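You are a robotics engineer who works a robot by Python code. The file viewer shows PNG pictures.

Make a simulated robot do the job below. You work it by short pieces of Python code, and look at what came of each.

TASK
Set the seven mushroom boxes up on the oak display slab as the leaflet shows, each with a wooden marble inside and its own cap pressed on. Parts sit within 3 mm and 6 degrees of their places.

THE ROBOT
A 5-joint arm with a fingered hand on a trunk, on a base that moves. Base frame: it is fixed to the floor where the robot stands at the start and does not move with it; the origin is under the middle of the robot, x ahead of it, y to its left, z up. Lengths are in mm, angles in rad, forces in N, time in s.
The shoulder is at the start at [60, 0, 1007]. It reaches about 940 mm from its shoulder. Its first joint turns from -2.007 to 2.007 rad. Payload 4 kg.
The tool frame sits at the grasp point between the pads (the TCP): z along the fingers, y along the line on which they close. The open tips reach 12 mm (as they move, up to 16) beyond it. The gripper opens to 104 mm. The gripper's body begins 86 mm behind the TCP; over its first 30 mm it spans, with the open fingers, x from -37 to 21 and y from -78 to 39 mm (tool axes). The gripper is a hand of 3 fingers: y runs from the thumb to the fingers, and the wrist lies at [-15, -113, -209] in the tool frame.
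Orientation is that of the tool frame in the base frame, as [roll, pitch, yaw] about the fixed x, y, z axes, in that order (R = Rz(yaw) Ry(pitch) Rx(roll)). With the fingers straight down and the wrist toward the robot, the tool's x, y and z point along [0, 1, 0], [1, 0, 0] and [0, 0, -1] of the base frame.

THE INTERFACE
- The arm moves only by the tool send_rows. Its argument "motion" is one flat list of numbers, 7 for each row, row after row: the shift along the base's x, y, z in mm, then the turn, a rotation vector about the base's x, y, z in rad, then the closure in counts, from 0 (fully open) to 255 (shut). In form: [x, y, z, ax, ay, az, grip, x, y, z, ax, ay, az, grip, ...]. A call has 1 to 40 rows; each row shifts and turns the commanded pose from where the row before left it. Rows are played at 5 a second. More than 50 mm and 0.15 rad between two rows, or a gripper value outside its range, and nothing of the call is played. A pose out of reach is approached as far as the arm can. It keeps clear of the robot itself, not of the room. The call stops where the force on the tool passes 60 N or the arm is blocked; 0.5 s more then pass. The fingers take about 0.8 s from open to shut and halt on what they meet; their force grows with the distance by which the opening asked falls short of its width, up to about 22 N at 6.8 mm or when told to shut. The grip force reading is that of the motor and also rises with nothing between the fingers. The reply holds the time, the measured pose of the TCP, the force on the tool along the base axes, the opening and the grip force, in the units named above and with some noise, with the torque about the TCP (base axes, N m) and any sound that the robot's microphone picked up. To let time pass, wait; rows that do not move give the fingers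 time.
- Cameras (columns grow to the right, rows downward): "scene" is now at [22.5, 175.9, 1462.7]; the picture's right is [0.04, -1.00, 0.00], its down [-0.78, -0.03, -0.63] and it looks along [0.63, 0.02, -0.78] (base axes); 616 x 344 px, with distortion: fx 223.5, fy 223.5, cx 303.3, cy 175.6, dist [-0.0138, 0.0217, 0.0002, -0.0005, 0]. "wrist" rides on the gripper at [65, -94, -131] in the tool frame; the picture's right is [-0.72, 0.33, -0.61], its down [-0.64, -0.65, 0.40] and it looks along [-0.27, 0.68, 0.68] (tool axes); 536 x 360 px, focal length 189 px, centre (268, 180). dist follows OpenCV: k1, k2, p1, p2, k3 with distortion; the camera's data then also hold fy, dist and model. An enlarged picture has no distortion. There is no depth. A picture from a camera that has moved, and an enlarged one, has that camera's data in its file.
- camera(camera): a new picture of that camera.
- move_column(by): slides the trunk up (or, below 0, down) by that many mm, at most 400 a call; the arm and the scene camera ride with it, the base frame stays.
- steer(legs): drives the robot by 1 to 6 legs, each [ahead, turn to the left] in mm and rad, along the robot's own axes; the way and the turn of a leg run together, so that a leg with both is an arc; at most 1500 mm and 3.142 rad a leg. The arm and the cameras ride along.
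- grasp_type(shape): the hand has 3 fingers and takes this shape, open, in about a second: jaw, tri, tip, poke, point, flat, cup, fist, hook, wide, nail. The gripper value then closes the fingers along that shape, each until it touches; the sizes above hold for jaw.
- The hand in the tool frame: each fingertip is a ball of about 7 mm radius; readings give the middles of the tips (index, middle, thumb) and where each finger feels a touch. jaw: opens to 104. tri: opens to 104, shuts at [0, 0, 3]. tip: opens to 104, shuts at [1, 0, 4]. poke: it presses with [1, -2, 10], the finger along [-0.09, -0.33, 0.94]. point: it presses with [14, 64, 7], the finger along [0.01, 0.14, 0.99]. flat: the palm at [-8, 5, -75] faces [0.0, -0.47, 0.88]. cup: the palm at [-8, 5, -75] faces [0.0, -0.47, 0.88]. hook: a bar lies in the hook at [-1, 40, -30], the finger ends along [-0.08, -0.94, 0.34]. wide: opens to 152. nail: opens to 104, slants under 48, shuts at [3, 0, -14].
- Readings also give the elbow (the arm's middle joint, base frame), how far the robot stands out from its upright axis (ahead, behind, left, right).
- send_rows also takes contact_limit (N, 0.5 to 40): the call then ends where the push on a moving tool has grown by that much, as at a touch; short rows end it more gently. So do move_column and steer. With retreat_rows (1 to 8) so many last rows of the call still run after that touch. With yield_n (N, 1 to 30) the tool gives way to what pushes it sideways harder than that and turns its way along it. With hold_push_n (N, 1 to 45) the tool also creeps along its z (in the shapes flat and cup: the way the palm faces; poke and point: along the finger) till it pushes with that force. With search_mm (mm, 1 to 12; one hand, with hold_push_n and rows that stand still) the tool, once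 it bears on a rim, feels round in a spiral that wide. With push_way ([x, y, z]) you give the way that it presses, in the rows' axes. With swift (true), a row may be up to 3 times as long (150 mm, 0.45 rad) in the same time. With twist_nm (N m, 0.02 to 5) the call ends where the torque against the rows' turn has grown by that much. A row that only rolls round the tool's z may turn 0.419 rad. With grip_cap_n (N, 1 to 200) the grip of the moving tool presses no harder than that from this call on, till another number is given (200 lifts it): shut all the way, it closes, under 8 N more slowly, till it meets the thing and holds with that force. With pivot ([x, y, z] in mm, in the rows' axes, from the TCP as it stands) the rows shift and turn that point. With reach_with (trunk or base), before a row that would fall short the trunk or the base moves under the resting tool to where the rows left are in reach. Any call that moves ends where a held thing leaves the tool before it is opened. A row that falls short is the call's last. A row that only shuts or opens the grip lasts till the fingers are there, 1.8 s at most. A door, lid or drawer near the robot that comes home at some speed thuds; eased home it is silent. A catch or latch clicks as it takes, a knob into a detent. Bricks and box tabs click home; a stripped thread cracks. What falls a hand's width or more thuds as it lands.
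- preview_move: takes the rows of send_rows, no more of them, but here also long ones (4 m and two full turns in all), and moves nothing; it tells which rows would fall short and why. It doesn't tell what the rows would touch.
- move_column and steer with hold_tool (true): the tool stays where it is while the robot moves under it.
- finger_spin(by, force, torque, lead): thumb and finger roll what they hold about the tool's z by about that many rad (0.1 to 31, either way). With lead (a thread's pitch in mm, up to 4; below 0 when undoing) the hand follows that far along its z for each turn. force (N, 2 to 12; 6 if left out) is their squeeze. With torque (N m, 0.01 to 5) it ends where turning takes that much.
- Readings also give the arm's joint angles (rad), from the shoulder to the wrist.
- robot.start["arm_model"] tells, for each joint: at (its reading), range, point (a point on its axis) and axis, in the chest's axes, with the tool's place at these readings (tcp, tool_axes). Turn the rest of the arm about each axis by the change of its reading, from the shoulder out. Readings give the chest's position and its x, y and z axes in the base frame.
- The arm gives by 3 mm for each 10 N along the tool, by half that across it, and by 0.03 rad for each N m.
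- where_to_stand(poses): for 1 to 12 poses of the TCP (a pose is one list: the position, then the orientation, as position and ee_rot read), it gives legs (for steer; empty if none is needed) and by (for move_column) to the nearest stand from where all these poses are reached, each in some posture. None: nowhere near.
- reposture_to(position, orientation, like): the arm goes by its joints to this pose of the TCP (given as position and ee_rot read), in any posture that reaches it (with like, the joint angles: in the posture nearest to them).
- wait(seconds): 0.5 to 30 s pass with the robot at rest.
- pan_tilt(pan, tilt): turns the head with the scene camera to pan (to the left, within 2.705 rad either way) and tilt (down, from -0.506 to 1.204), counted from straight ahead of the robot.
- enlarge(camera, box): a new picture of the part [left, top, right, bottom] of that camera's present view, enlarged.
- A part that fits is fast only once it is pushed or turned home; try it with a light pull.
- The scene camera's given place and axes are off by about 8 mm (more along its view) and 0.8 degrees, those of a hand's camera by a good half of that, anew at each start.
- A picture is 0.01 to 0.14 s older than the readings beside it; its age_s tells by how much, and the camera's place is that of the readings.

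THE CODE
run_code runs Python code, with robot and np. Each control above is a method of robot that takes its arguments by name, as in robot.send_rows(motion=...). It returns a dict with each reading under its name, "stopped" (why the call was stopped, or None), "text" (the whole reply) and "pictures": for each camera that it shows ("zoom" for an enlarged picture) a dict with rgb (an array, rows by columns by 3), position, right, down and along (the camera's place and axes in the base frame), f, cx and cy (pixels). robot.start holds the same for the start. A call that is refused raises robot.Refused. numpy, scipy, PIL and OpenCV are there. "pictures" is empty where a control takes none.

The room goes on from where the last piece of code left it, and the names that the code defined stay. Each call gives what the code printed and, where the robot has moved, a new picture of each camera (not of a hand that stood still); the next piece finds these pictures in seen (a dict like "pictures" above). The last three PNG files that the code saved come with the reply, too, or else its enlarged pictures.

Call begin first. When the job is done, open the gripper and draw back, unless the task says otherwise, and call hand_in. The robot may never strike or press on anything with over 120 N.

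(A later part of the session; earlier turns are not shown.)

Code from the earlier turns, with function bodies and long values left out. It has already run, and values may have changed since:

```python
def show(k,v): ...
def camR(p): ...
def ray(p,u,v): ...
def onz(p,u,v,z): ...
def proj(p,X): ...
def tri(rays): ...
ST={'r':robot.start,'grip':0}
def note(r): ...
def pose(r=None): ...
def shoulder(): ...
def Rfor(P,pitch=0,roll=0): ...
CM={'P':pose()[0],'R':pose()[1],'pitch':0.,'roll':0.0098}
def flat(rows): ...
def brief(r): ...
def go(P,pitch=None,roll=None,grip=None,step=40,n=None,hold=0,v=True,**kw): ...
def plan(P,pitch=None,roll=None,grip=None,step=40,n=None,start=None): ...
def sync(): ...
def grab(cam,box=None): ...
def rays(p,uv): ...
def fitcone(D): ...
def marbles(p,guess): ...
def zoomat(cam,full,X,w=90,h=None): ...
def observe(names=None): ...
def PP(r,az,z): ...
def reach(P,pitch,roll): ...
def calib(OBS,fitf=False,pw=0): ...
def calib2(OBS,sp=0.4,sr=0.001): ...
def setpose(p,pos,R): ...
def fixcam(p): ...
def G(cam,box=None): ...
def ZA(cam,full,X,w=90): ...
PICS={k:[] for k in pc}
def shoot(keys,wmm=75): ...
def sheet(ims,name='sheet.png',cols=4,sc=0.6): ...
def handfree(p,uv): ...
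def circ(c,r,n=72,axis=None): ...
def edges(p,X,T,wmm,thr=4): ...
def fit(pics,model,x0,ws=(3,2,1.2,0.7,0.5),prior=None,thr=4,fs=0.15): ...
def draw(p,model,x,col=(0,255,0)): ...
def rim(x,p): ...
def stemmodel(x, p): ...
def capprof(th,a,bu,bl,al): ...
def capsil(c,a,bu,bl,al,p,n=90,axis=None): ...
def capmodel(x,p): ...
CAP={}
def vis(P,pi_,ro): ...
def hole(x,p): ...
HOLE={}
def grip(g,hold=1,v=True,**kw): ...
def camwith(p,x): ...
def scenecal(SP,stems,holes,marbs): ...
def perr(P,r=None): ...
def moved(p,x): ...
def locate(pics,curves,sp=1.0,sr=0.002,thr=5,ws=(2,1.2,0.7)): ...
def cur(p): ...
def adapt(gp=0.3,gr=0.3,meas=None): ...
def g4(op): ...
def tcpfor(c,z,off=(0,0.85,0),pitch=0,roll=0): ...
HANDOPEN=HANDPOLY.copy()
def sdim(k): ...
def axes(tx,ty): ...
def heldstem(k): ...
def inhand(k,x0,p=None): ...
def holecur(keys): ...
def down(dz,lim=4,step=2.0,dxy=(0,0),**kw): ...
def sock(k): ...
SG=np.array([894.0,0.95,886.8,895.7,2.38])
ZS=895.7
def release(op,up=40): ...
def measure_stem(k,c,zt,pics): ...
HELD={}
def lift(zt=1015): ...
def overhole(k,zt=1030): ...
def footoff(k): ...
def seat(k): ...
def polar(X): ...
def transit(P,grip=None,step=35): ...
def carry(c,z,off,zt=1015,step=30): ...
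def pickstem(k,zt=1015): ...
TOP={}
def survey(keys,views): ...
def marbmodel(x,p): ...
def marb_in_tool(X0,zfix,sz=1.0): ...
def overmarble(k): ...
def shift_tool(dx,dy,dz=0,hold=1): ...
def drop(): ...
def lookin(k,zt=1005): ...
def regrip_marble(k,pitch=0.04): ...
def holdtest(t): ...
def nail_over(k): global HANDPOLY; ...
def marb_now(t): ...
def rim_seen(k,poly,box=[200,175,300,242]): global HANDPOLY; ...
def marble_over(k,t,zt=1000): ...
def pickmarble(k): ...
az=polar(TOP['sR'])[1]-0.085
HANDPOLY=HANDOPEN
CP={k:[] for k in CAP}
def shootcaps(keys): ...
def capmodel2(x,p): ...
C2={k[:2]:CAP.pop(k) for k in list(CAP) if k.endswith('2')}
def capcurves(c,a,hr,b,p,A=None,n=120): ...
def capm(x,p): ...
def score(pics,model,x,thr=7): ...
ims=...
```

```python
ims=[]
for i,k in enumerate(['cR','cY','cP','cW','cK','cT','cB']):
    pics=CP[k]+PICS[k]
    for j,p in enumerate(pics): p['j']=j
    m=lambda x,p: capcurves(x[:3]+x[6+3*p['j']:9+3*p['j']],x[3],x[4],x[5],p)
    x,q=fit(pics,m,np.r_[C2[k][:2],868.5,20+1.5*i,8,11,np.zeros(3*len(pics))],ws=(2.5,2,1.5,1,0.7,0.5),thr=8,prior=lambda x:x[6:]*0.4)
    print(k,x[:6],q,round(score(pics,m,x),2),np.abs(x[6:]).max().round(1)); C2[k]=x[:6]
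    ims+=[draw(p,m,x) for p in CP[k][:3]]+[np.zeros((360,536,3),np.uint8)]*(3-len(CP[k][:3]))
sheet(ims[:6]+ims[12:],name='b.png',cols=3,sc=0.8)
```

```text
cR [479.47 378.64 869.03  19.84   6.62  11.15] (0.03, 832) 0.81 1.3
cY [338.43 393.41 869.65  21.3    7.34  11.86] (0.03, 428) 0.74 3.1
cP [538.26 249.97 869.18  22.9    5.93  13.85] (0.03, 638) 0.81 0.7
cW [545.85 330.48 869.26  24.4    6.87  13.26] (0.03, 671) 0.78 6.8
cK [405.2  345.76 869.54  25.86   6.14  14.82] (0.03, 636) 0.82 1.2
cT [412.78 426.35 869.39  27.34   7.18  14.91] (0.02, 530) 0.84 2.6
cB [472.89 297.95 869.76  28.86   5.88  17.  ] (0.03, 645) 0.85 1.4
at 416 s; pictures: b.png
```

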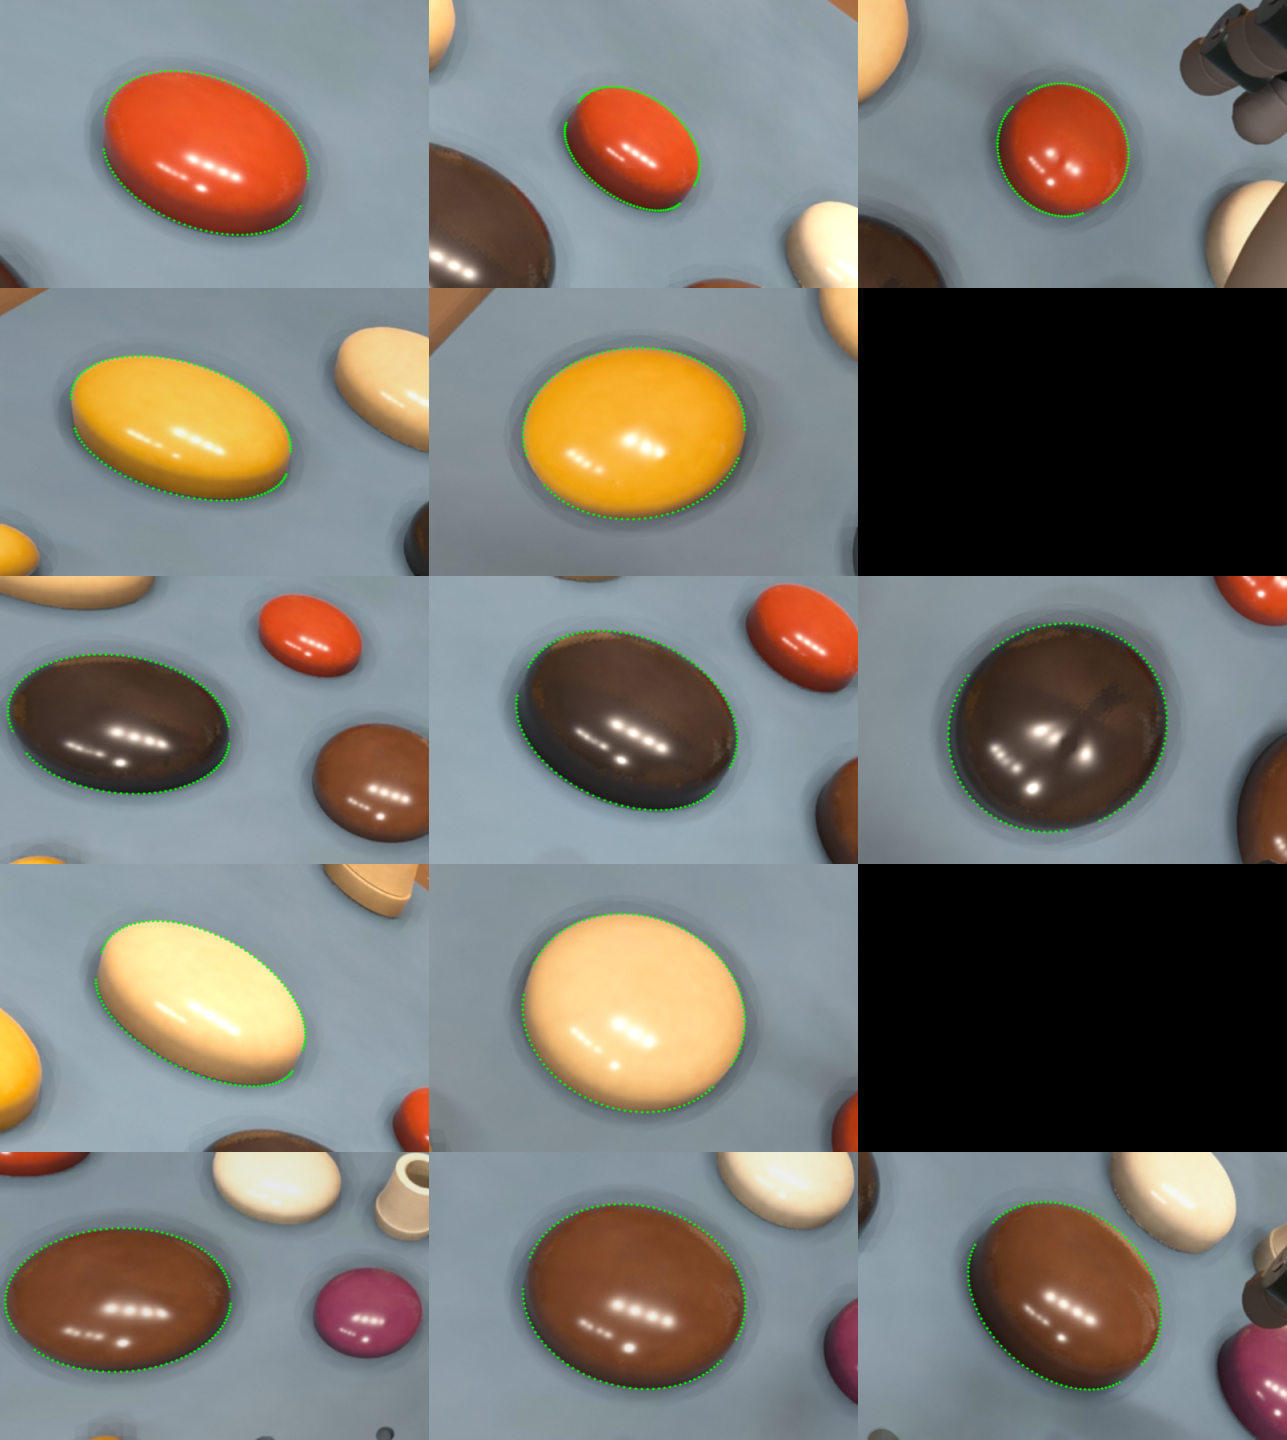

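```python
CI={k:i for i,k in enumerate(['cR','cY','cP','cW','cK','cT','cB'])}
def cdim(k): a=19.85+1.5*CI[k]; return a,6.5,0.565*a
ZC=869.4
COFF=np.array([0,-0.5,0])
def heldcap(k):
    a,hr,b=cdim(k)
    return lambda x,p: capcurves(x[:3],a,hr,b,p,axes(x[3],x[4]))
CAPMASK=np.array([[226,246],[236,232],[262,226],[270,204],[284,184],[262,196],[250,190],[252,176],[280,150],[322,126],[360,130],[410,143],[470,152],[536,145],[536,360],[425,360],[410,305],[365,270],[342,228],[310,252],[285,268],[245,274],[226,266]],np.float32)
def capfit(k,X0,sz=1.0,st=8.0,p=None,ws=(3,2,1.2,0.7,0.5)):
    global HANDPOLY
    old=HANDPOLY; HANDPOLY=CAPMASK
    p=p or G('wrist',[200,170,320,260]); m=heldcap(k)
    x,q=fit([p],m,np.r_[X0,0,0],ws=ws,thr=5,prior=lambda x:np.r_[(x[2]-X0[2])*sz*3,x[3:]*st]); HANDPOLY=old
    T,Rt=p['tool']; return x,q,Rt.T@(x[:3]-T),draw(p,m,x)
def overcap(k):
    c=np.r_[C2[k][:2],ZC]; a=cdim(k)[0]; lift(1000 if CM['P'][1]<200 else 950); transit(tcpfor(c,CM['P'][2],COFF),grip=g4(2*a+11))
    go(tcpfor(c,925,COFF),pitch=0,step=20,hold=2,v=False); adapt()
    go(tcpfor(c,910,COFF),step=8,hold=2,v=False); adapt()
    r=go(tcpfor(c,886,COFF),step=6,hold=2,v=False,contact_limit=3); assert not r['stopped']
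    for i in range(3):
        x,q,t,im=capfit(k,c,st=100); e=t[:2]-COFF[:2]; print('cap in tool',t,q,x[:3]-c)
        if np.abs(e).max()<0.8 or q[1]<25 or np.abs(e).max()>4: break
        shift_tool(*(0.6*e),hold=2)
    r=down(10,lim=2.5,step=1.2,v=False); print('touch',r['position'],r['stopped'] is not None,r.get('touch'),r['fingertips'])
    x,q,t,im=capfit(k,c,st=100); print('down',t,q)
    return t,im
go(CM['P']+[0,0,0],pitch=0,v=False)
t,im=overcap('cK'); sheet([im],name='a.png',sc=1.4)
```

```text
cap in tool [ 0.21 -1.85 16.31] (0.03, 49) [-0.83 -0.8  -0.  ]
cap in tool [-0.06  0.01 16.28] (0.02, 42) [-0.07 -0.47 -0.  ]
touch [405.1, 346.1, 880.0] True [None, [-11.5, 37.8, 11.0], None] [[8.8, 38.3, 4.5], [-8.7, 39.2, 3.5], [-0.4, -39.1, 3.1]]
down [ 0.81  0.08 10.35] (0.02, 38)
at 426 s; pictures: scene, wrist, a.png
```

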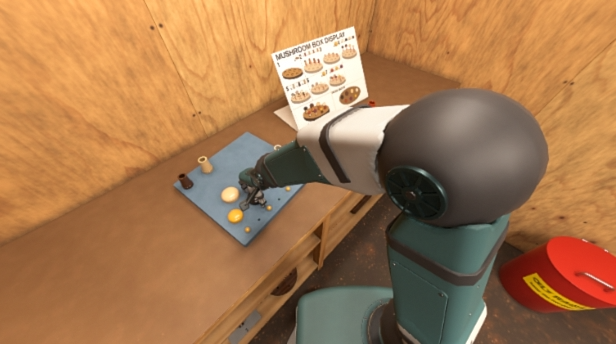

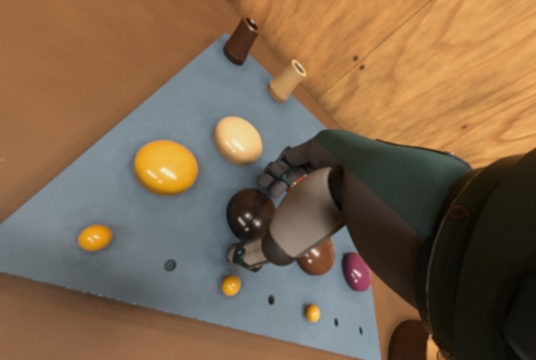

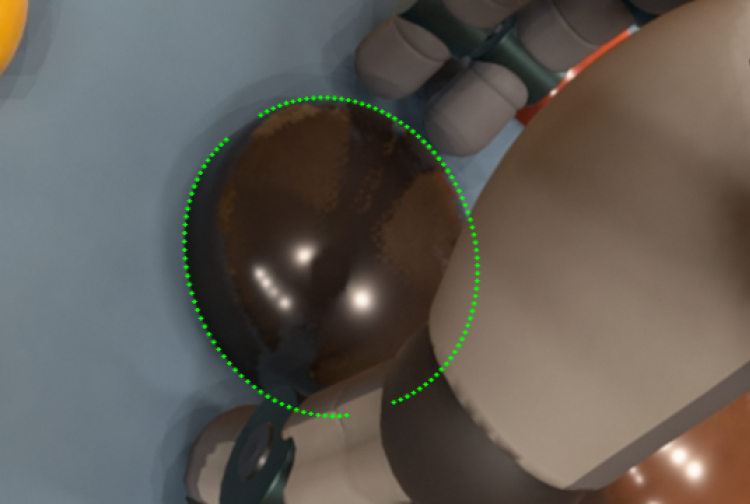

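```python
def capnow(k,t,**kw):
    T,Rt=G('wrist')['tool']; x,q,t2,im=capfit(k,T+Rt@t,**kw); return x,q,t2,im
r=grip(255,4,grip_cap_n=10); print(r.get('touch'))
k='cK'; c=np.r_[C2[k][:2],ZC]
x,q,t,im=capfit(k,c); print('closed',t,q,x[3:]*57.3); ims=[im]
for dz in (4,4,6,10):
    r=go(CM['P']+[0,0,dz],step=3,hold=3,v=False); x,q,t2,im=capnow(k,t); ims.append(im)
    print(t2,q,x[3:]*57.3,r['opening'],r['grip_force'],r['wrist_force'],r['stopped'],r.get('touch'))
    if r['stopped']: break
sheet(ims,name='b.png',cols=3,sc=1)
```

```text
255 open 43.8 gf 10.0 [[8.8, 28.9, 4.2], [-9.1, 28.4, 3.6], [-0.9, -30.8, 2.7]] None [1.3, 0.5, 1.7]
[[7.6, 25.6, 4.2], [-6.1, 23.5, 4.1], [0.0, -26.2, 3.5]]
closed [ 0.59 -0.61 10.66] (0.02, 41) [-0.11  0.59]
[ 0.73 -1.01 10.66] (0.03, 41) [-0.2   0.67] 43.1 9.8 [-0.9, -0.1, -0.2] None [[6.4, 23.8, 4.2], [-7.0, 23.7, 4.2], [-0.4, -25.1, 5.7]]
[ 0.69 -0.92 10.66] (0.03, 39) [-0.02  0.36] 43.1 9.9 [0.5, -0.4, -1.0] None [[7.1, 24.0, 3.7], [-7.5, 24.0, 4.0], [0.0, -25.9, 5.0]]
[ 0.64 -0.97 10.66] (0.03, 40) [-0.26  0.4 ] 43.1 9.6 [0.1, -0.5, -0.3] None [[7.0, 23.8, 3.5], [-7.4, 24.3, 4.3], [-0.5, -26.0, 4.9]]
[ 0.66 -0.93 10.66] (0.01, 43) [-0.07  0.42] 43.1 9.5 [0.6, -0.7, -0.8] None [[7.3, 23.6, 3.6], [-6.8, 23.7, 3.7], [-0.3, -25.8, 4.8]]
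at 433 s; pictures: scene, wrist, b.png
```

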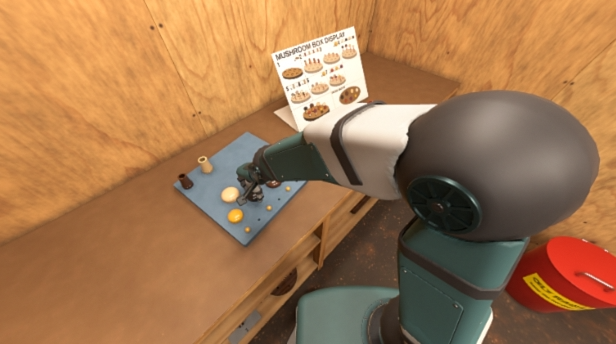

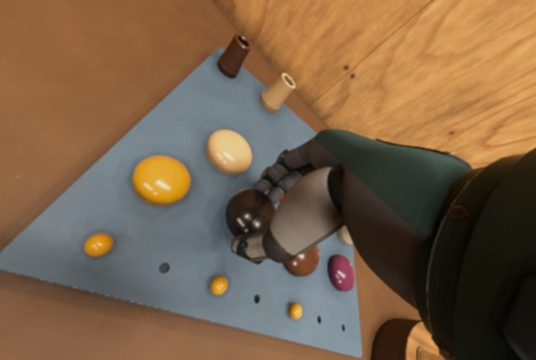

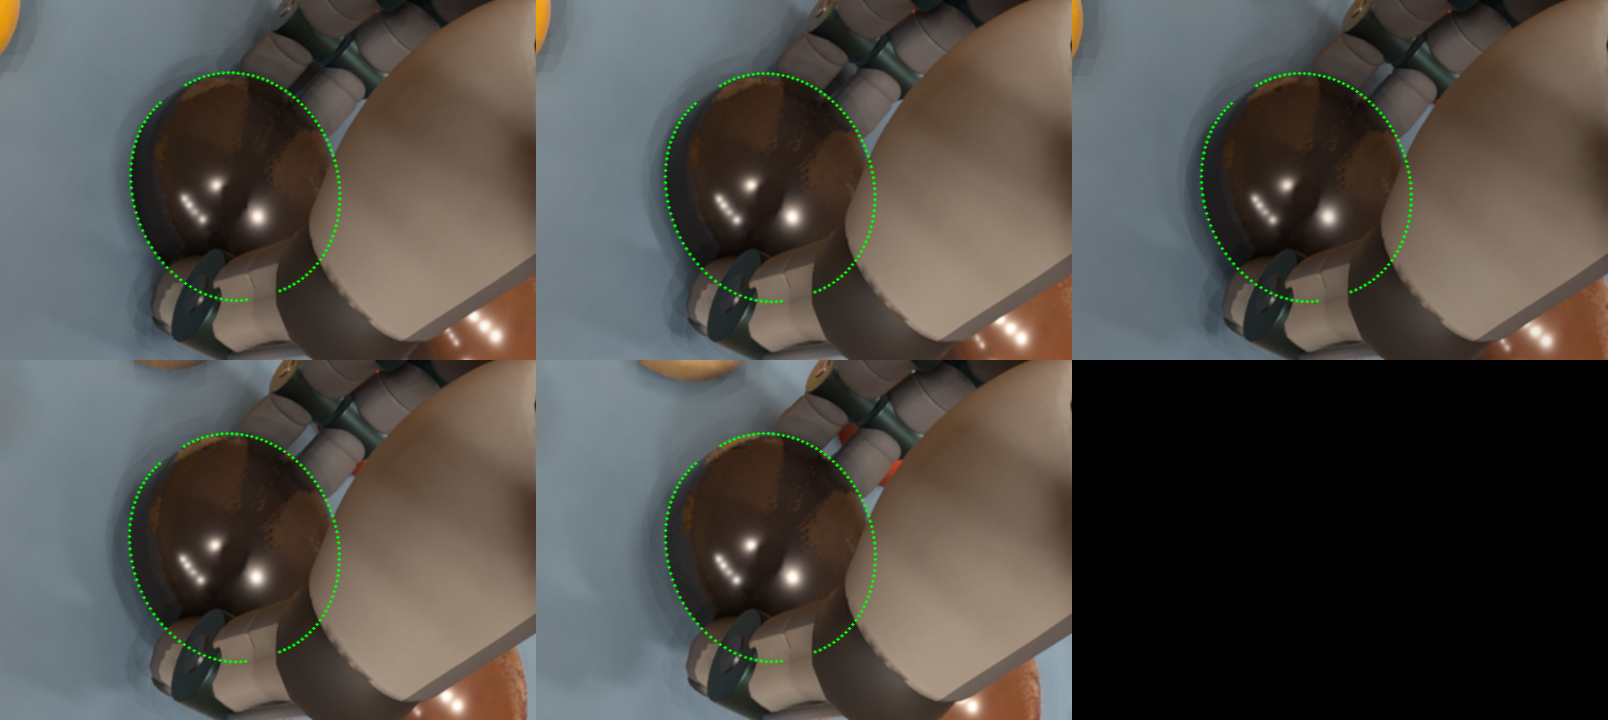

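```python
tcap=t2.copy()
lift(960); transit(PP(520,0.62,975))
f=G('wrist'); x,q,t2,im=capnow('cK',tcap); print(t2,q,x[3:]*57.3)
pa=ZA('wrist',f,c,90); pb=ZA('scene',G('scene'),c,60)
sheet([pa['rgb'],pb['rgb']],name='a.png',cols=2,sc=1.3)
```

```text
[ 0.67 -0.98 10.66] (0.01, 44) [0.2  0.21]
at 435 s; pictures: scene, wrist, a.png
```

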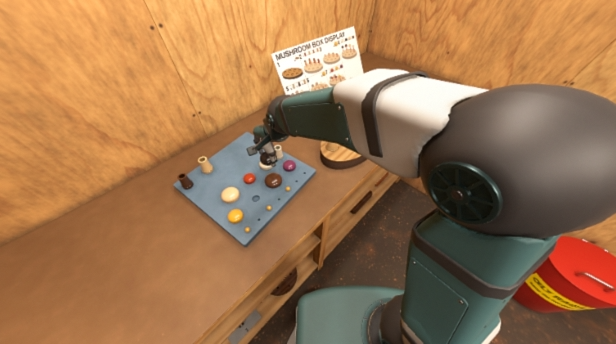

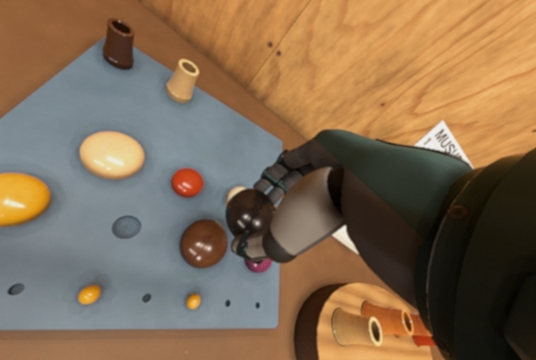

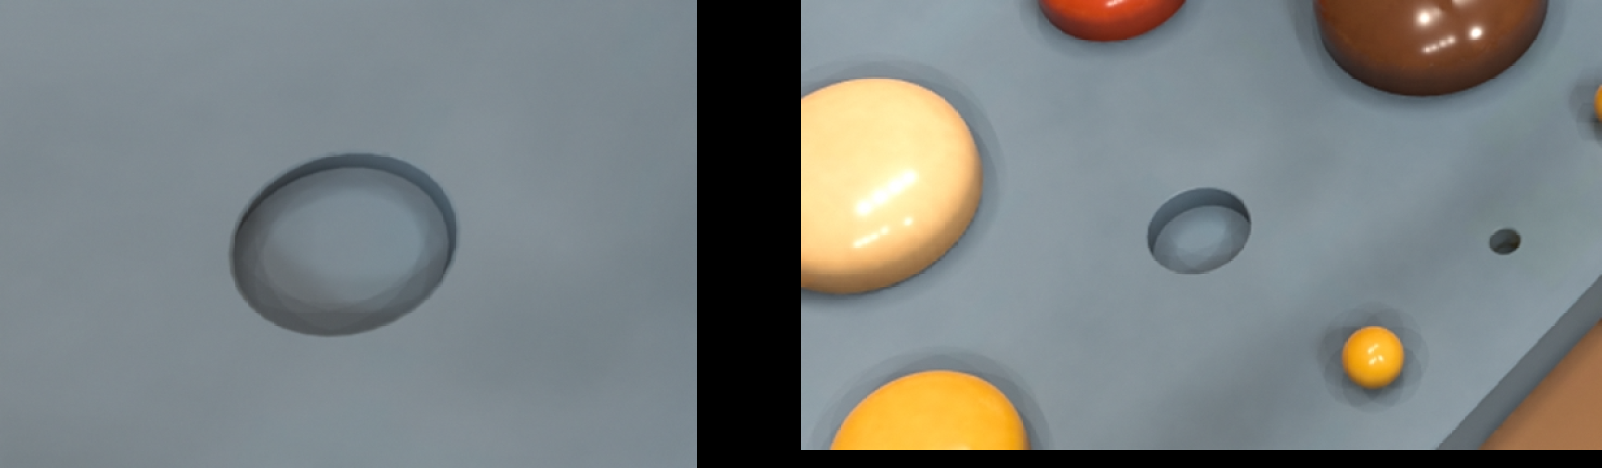

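```python
def pock(x,p):
    X,T,U=circ(x[:3],x[3],n=90); v=p['position']-X; v[:,2]=0; v/=np.linalg.norm(v,axis=1)[:,None]; c=np.sum(U*v,1)
    X2,T2,_=circ(np.r_[x[:2],x[2]-x[4]],x[3],n=90); return [(X,T,c<2),(X2,T2,c<-0.4)]
for p in (pa,pb):
    x,q=fit([p],pock,np.r_[c[:2],868.3,11.5,8],ws=(2,1.5,1,0.6),thr=2,prior=lambda x:(x[2]-868.3)*3); print(x,q)
sheet([draw(pb,pock,x)],name='b.png',sc=1.4)
```

```text
[405.02 345.56 868.3   12.12   7.35] (0.03, 117)
[404.57 345.14 868.3   12.11   7.59] (0.03, 115)
at 435 s; pictures: b.png
```

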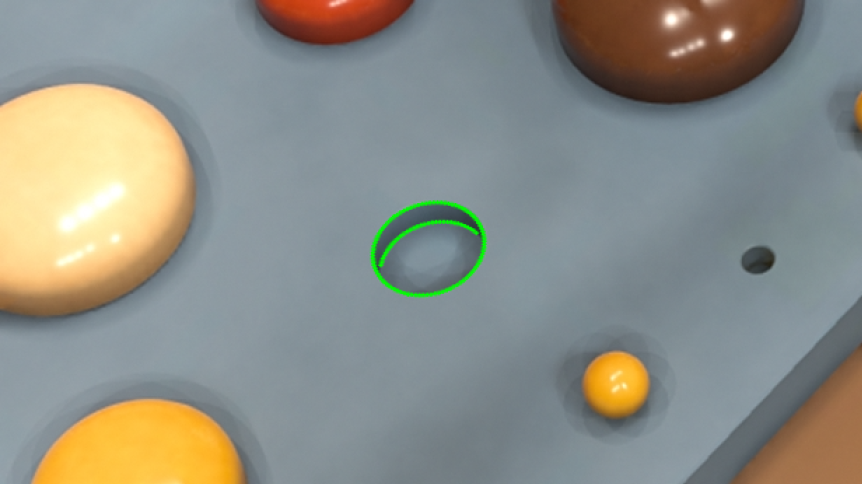

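```python
def occl(p,X,capc,a):
    # True where the line from the camera to X passes the held cap
    o=p['position']; out=np.zeros(len(X),bool)
    for dz,rr in ((0,a+1),(6.5,a+1),(-7,12.5)):
        s=(capc[2]+dz-o[2])/(X[:,2]-o[2]); Y=o+(X-o)*s[:,None]; out|=np.linalg.norm(Y[:,:2]-capc[:2],axis=1)<rr
    return out
def see_stem(ks,kc,t):
    global HANDPOLY
    p=G('wrist',[185,175,305,265]); T,Rt=p['tool']; c=TOP[ks]; d=sdim(ks); H=HOLE['h'+ks[1]]; a=cdim(kc)[0]
    x,q,t2,im=capfit(kc,T+Rt@t,p=p,ws=(1.5,1,0.6)); cc=x[:3]
    old=HANDPOLY; HANDPOLY=CAPMASK
    def mr(x,p): return [(X,T_,~occl(p,X,cc,a)) for X,T_,v in rim(np.r_[x[:2],c[2],d['ro'],d['ri']],p)]
    def mb(x,p):
        X,T_,U=circ([x[0],x[1],SG[3]],d['rb']+SG[4],n=160); v=p['position']-X; v[:,2]=0; v/=np.linalg.norm(v,axis=1)[:,None]
        return [(X,T_,(np.sum(U*v,1)>-0.15)&~occl(p,X,cc,a))]
    xr,qr=(None,(0,0))
    if cc[2]-c[2]>20: xr,qr=fit([p],mr,c[:2],ws=(2,1.5,1,0.6),thr=4,prior=lambda x:(x-c[:2])*0.2); im=draw(dict(p,rgb=im),mr,xr,(255,0,0))
    xb,qb=fit([p],mb,H[:2],ws=(1.2,1,0.7,0.5),thr=3,prior=lambda x:(x-H[:2])*0.2); im=draw(dict(p,rgb=im),mb,xb,(0,0,255)); HANDPOLY=old
    return dict(cap=cc,tilt=x[3:]*57.3,t=t2,q=q,rim=xr,qr=qr,base=xb,qb=qb,im=im,h=cc[2]-c[2])
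def cap_over(ks,kc,t,zt=1015):
    c=TOP[ks]; H=HOLE['h'+ks[1]]; z0=c[2]+t[2]
    carry(c,min(z0+50,zt),t,zt); adapt()
    go(tcpfor(c,z0+36,t),step=8,hold=2,v=False); adapt()
    s=see_stem(ks,kc,t); t=np.r_[s['t'][:2],t[2]]; ims=[s['im']]
    dl=s['rim']-s['base']; print('h',s['h'].round(1),'tilt',s['tilt'],'t',t,s['q'],'rim-TOP',s['rim']-c[:2],s['qr'],'rim-base',dl,'(survey',c[:2]-H[:2],')',s['qb'])
    dl=0.5*dl+0.5*(c[:2]-H[:2])
    go(tcpfor(c,z0+11,t),step=6,hold=2,v=False,contact_limit=3)
    for i in range(4):
        s=see_stem(ks,kc,t); e=s['cap'][:2]-(s['base']+dl); print('h',s['h'].round(1),'off',e,'base',s['base']-H[:2],s['qb'],s['q'])
        if np.linalg.norm(e)<0.7 or np.linalg.norm(e)>4 or i==3: break
        go(CM['P']-np.r_[0.6*e,0],n=1,hold=2,v=False)
    HELD.update(t=t,dl=dl,z0=z0)
    return ims+[s['im'],ZA('scene',G('scene'),c,50)['rgb']]
sheet(cap_over('sB','cK',t2),name='a.png',cols=3,sc=1.1)
```

```text
h 35.1 tilt [ 0.51 -0.16] t [ 0.4  -0.98 10.66] (0.02, 42) rim-TOP [0.08 1.42] (0.11, 21) rim-base [-0.06  0.68] (survey [-1.08  0.16] ) (0.04, 71)
h 14.8 off [-1.94 -1.1 ] base [0.26 0.43] (0.03, 74) (0.04, 7)
h 14.1 off [-2.05 -0.26] base [0.28 0.35] (0.03, 71) (0.0, 5)
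h 13.5 off [-0.02 -0.83] base [-0.35  0.8 ] (0.03, 68) (0.01, 7)
h 13.7 off [-1.54  0.58] base [ 0.08 -0.43] (0.09, 19) (0.03, 9)
at 446 s; pictures: scene, wrist
```

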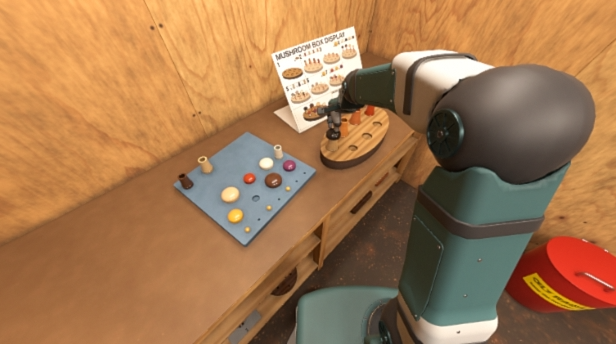

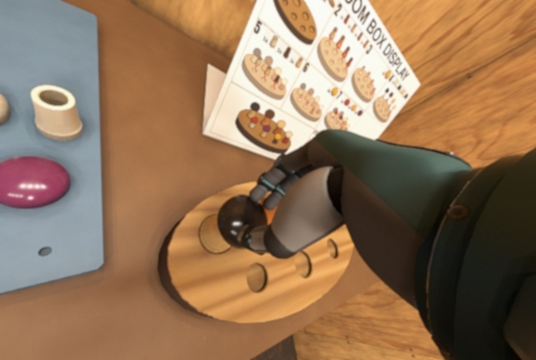

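```python
r=note(robot.wait(seconds=0.8)); print(r['text'].split('joint angles')[0], CM['P'])
s=see_stem('sB','cK',HELD['t'])
sheet([s['im'],G('wrist',[205,180,295,260])['rgb'],ZA('scene',G('scene'),TOP['sB'],50)['rgb']],name='b.png',cols=2,sc=1.3)
```

```text
t: 447.4
position: [616.3, 100.3, 972.9]
ee_rot: [-3.138, 0.004, 1.727]
wrist_force: [-0.9, -0.1, 2.3]
mean force: [-0.16, 0.05, 3.39]
wrist_torque: [0.01, -0.01, 0.03]
opening: 29.2
grip_force: 4.8
shape: tri
fingertips: [[9.1, 18.0, 4.6], [-9.8, 21.5, 4.8], [0.3, -21.9, 1.7]]
touch: [[7.4, 18.4, 10.6], [-4.8, 18.7, 12.2], [-0.6, -21.6, 9.9]]
 [613.6  100.42 974.2 ]
at 447 s; pictures: scene, wrist, b.png
```

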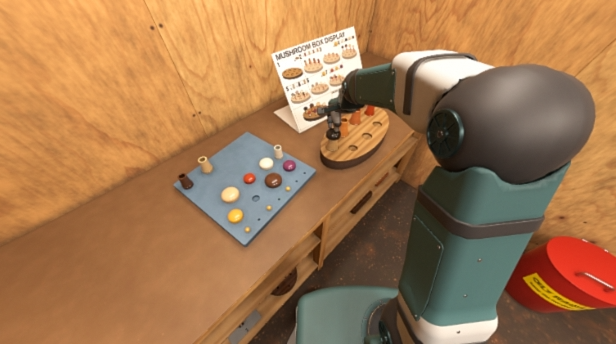

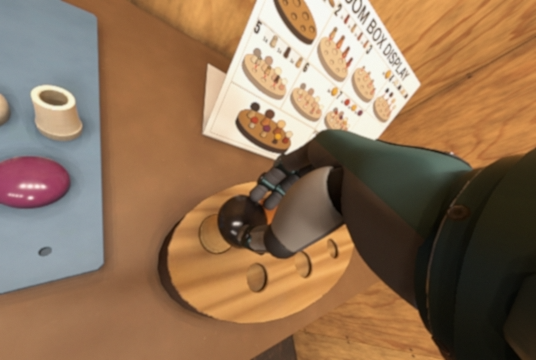

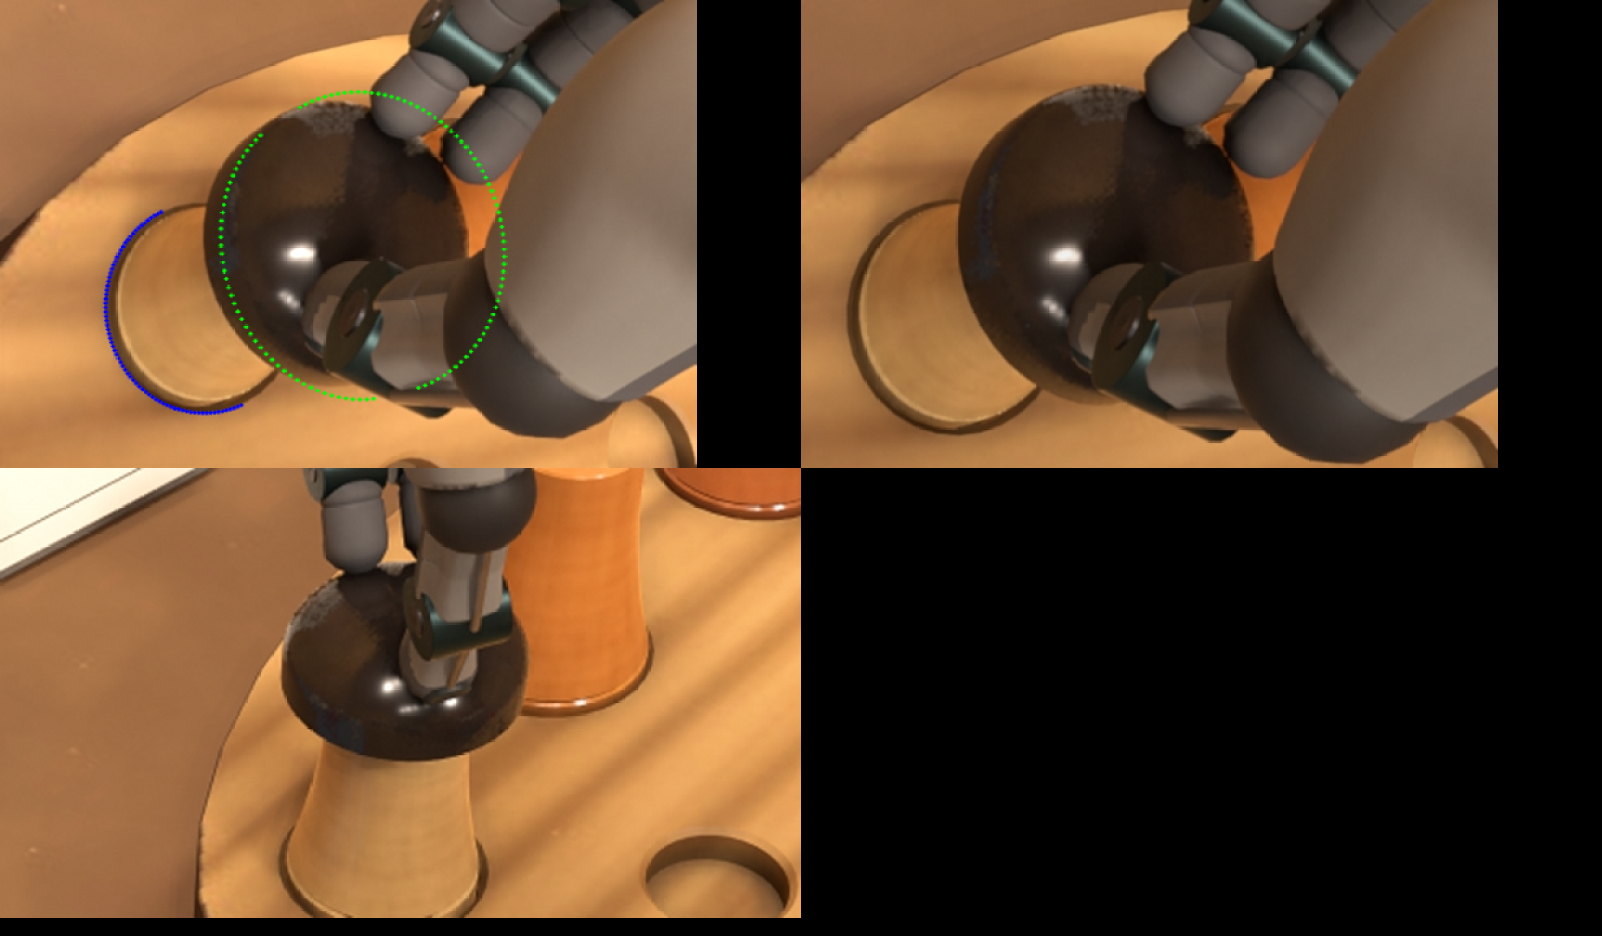

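View /workdir/runs/start0/a.png

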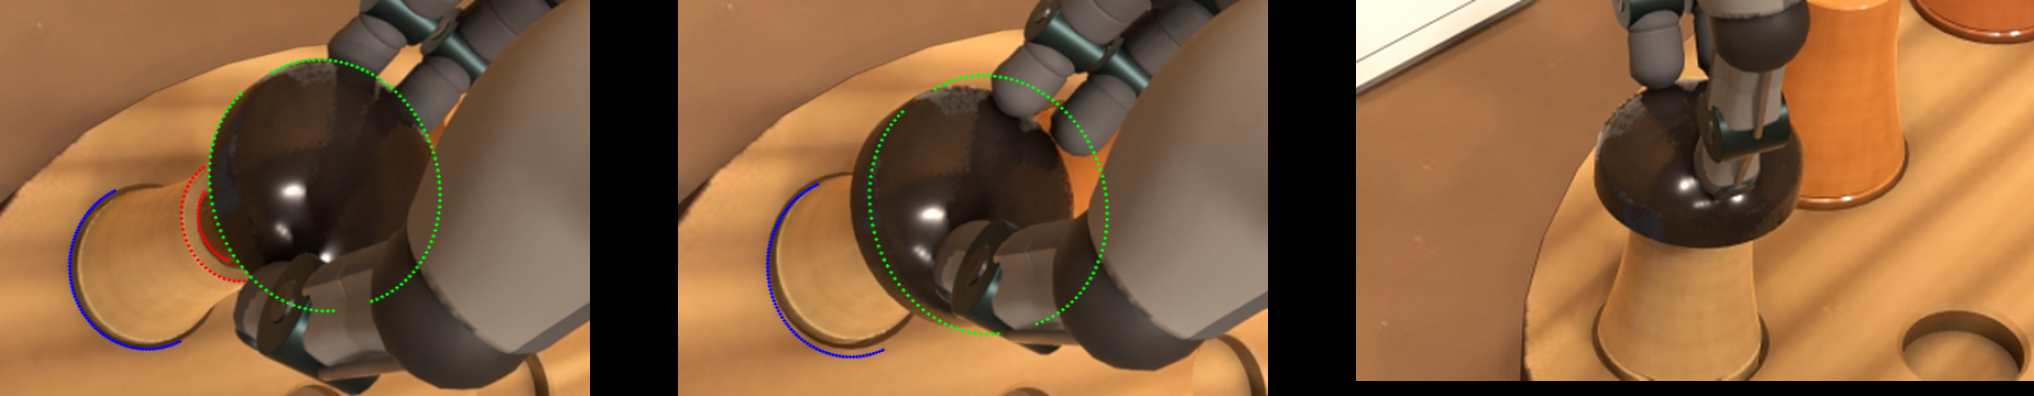

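```python
r=go(CM['P']+[0,0,3],grip=g4(34),n=1,hold=3)
r=go(CM['P']+[0,0,25],step=8,hold=2)
transit(PP(520,0.05,1005),grip=g4(60))
def capon(ks,kc,extra=None,h0=3):
    global HANDPOLY
    HANDPOLY=HANDOPEN
    c=TOP[ks]; pics=[ZA('wrist',G('wrist'),c,110),ZA('scene',G('scene'),c,60)]+(extra or [])
    m=heldcap(kc); x,q=fit(pics,m,np.r_[c[:2],c[2]+h0,0,0],ws=(3,2,1.5,1,0.6),thr=5,prior=lambda x:x[3:]*2)
    print(kc,'off',x[:3]-c,'tilt',x[3:]*57.3,q); return x,pics,[draw(p,m,x) for p in pics]
x,pics,ims=capon('sB','cK'); sheet(ims+[p['rgb'] for p in pics],name='c.png',cols=2,sc=1.2)
```

```text
t=448.3 P=[613.6, 98.6, 974.2] rot=[-3.138, 0.002, 1.727] F=[-0.6, -0.4, 0.2] open=35.2 gf=0.0 stop=None  err [-0.   -1.82 -3.  ] [-2.53  3.24  2.6 ]
t=449.5 P=[613.8, 99.9, 1000.8] rot=[-3.138, 0.002, 1.727] F=[-0.2, 1.4, 0.1] open=35.5 gf=0.0 stop=None  err [ 0.2  -0.52 -1.4 ] [-2.53  3.24  2.6 ]
cK off [2.3  0.26 0.14] tilt [ 0.71 -0.03] (0.1, 156)
at 451 s; pictures: scene, wrist, c.png
```

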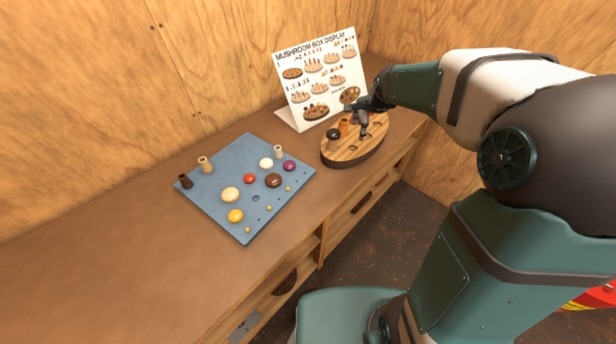

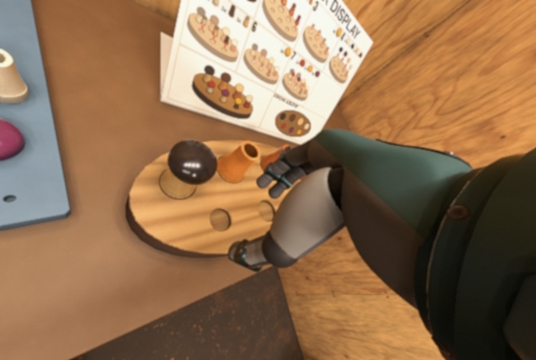

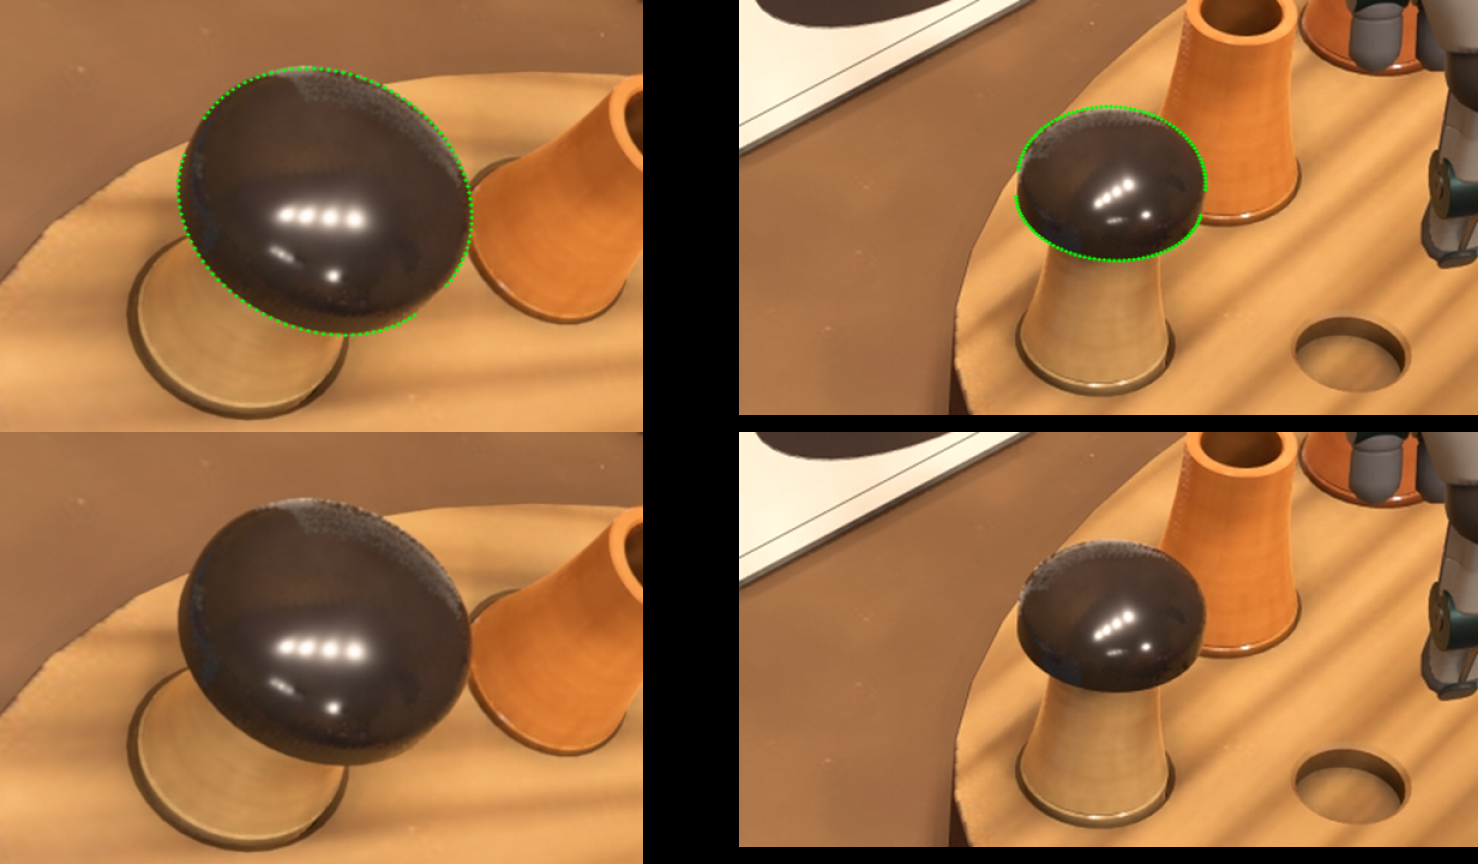

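```python
EMPTY=['hW','hT','hD']
def landmarks(p):
    o=[]
    for k in EMPTY: o+=sock(k)(HOLE[k],p)
    return o
def view_located(targets,w=None):
    """zooms of the targets from the wrist camera, its pose refined on the empty sockets"""
    global HANDPOLY
    HANDPOLY=HANDOPEN; f=G('wrist'); L=[]
    for k in EMPTY:
        X=np.r_[HOLE[k][:2],ZS]; u,v=proj(f,X)[0]
        if 25<u<500 and 25<v<335 and handfree(f,np.array([[u,v]]))[0]: L.append(ZA('wrist',f,X,110))
    x=np.zeros(6)
    if L: x,q=locate(L,landmarks,sp=0.7,sr=0.001,thr=2.5,ws=(1.2,0.8,0.5)); print('located',len(L),x[:3],q)
    out=[]
    for X in targets:
        d=(X-f['position'])@f['along']; ww=int(np.clip(1.5*72*189/d*(np.linalg.norm(X-f['position'])/d),90,220))
        out.append(moved(ZA('wrist',f,X,ww),x))
    return out
def measure_cap(ks,kc,views,h0=1):
    c=TOP[ks]; pics=[]
    for P,pi_ in views:
        go(P,pitch=pi_,hold=2,v=False); note(robot.wait(seconds=0.5)); pics+=view_located([c+[0,0,5]])
    go(CM['P'],pitch=0,v=False)
    m=heldcap(kc); x,q=fit(pics,m,np.r_[c[:2],c[2]+h0,0,0],ws=(3,2,1.5,1,0.7),thr=5,prior=lambda x:x[3:]*2,fs=0.4)
    print(kc,'off rim',x[:3]-c,'off socket',x[:2]-HOLE['h'+ks[1]][:2],'tilt',x[3:]*57.3,q); return x,[draw(p,m,x) for p in pics]
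VB=[(PP(470,0.0,1000),0),(PP(640,0.06,1010),0),(PP(570,-0.13,1005),0)]
grip(0,1)
x,ims=measure_cap('sB','cK',VB); sheet(ims,name='a.png',cols=3,sc=1)
```

```text
0 open 102.5 gf 0.1 [[9.0, 56.9, 3.1], [-9.0, 58.7, 3.8], [-0.3, -58.9, 1.8]] None [0.8, -0.7, -0.8]
located 2 [-0.04 -0.57  0.8 ] (0.03, 485)
located 1 [ 0.1  -0.28  1.73] (0.03, 166)
located 3 [-0.62  0.06  0.31] (0.02, 751)
cK off rim [1.42 0.22 1.04] off socket [0.34 0.38] tilt [-0.35  0.55] (0.06, 232)
at 457 s; pictures: scene, wrist, a.png
```

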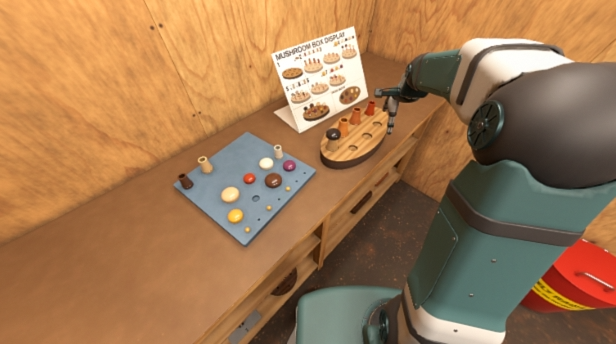

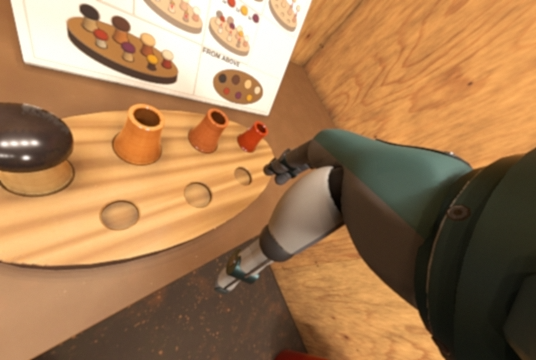

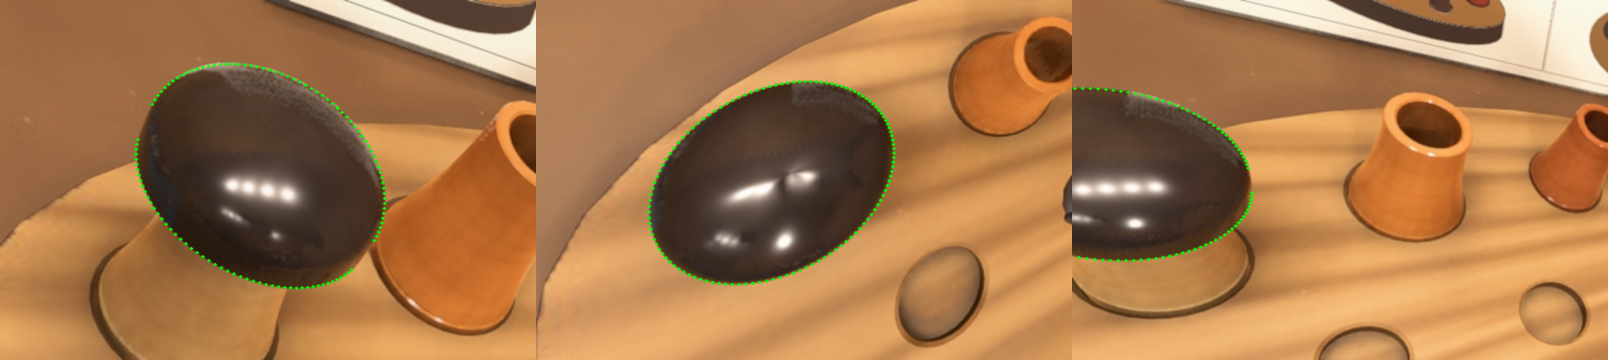

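```python
def sounds(r): 
    known=('t:','position','ee_rot','wrist_','mean force','opening','grip_force','shape','fingertips','touch','joint','elbow','trunk','robot x','stands','chest','head')
    return [l for l in r['text'].split('\n') if not l.startswith(known)]
def scene_cap(kc,X):
    p=ZA('scene',G('scene'),X,70); m=heldcap(kc)
    x,q=fit([p],m,np.r_[X,0,0],ws=(2,1.2,0.8,0.5),thr=5,prior=lambda x:np.r_[(x[0]-X[0])*10,x[3:]*100]); return x[:3],q,draw(p,m,x)
capB=x[:3].copy(); b0,q,im0=scene_cap('cK',capB); print('scene before',b0,q)
def press(X,kc,fmax=22,op=10):
    a,hr,b=cdim(kc); apex=X[2]+hr+b; off=(0,0.9,0)
    lift(apex+35); transit(tcpfor(X,max(CM['P'][2],apex+35),off),grip=g4(op))
    go(tcpfor(X,apex+28,off),step=10,hold=2,v=False); adapt()
    go(tcpfor(X,apex+16,off),step=6,hold=2,v=False); print('pose err',adapt(0.5,0.3)[0])
    go(tcpfor(X,apex+14,off),hold=1,v=False)
    r=down(14,lim=3,step=1.5,v=False); print('touch at apex+',round(r['position'][2]-apex,1),r.get('touch'))
    z0=CM['P'][2]
    for i in range(16):
        r=go(CM['P']-[0,0,1.2],n=1,hold=3,v=False); F=np.array(r.get('mean force',r['wrist_force']))
        print(round(CM['P'][2]-z0,1),round(r['position'][2]-apex,1),F,r['opening'],sounds(r))
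        if F[2]>fmax or np.linalg.norm(F[:2])>8: break
    print(r['fingertips'],r.get('touch')); im=ZA('scene',G('scene'),X,60)['rgb']
    go(np.r_[CM['P'][:2],z0+3],step=3,hold=1,v=False); go(CM['P']+[0,0,22],step=10,hold=1,v=False)
    return im
im1=press(capB,'cK'); transit(PP(570,-0.13,1010))
b1,q,im2=scene_cap('cK',capB); print('scene after',b1,q,b1-b0); sheet([im0,im1,im2],name='b.png',cols=3,sc=0.95)
```

```text
scene before [611.25 100.01 949.15] (0.05, 76)
pose err [-0.4  -0.21 -1.04]
touch at apex+ 8.7 [None, [-5.0, 9.7, 11.0], None]
-1.2 7.7 [-0.25 -0.41  3.25] 10.1 []
-2.4 7.5 [-0.39 -0.27  4.14] 10.2 []
-3.6 7.2 [-0.11  0.16  7.35] 10.2 []
-4.8 7.3 [-0.37 -0.29  9.31] 10.1 []
-6.0 7.5 [-0.27  0.73 11.88] 10.2 []
-7.2 7.6 [-0.79  0.44 13.4 ] 10.1 []
-8.4 7.2 [-1.15  0.9  14.62] 10.3 []
-9.6 7.4 [-1.47 -0.18 15.3 ] 10.4 []
-10.8 9.5 [-1.61 -0.53 18.96] 9.6 []
-12.0 9.5 [-1.73  0.59 20.59] 9.7 []
-13.2 9.2 [-2.22  0.26 21.96] 10.5 []
-14.4 9.1 [-2.99  0.16 24.32] 10.5 []
[[9.1, 12.2, 4.0], [-8.6, 12.2, 3.4], [0.7, -13.5, 2.9]] [None, [-3.7, 9.3, 11.0], None]
scene after [611.25  99.36 948.54] (0.05, 96) [ 0.   -0.66 -0.61]
at 480 s; pictures: scene, wrist, b.png
```

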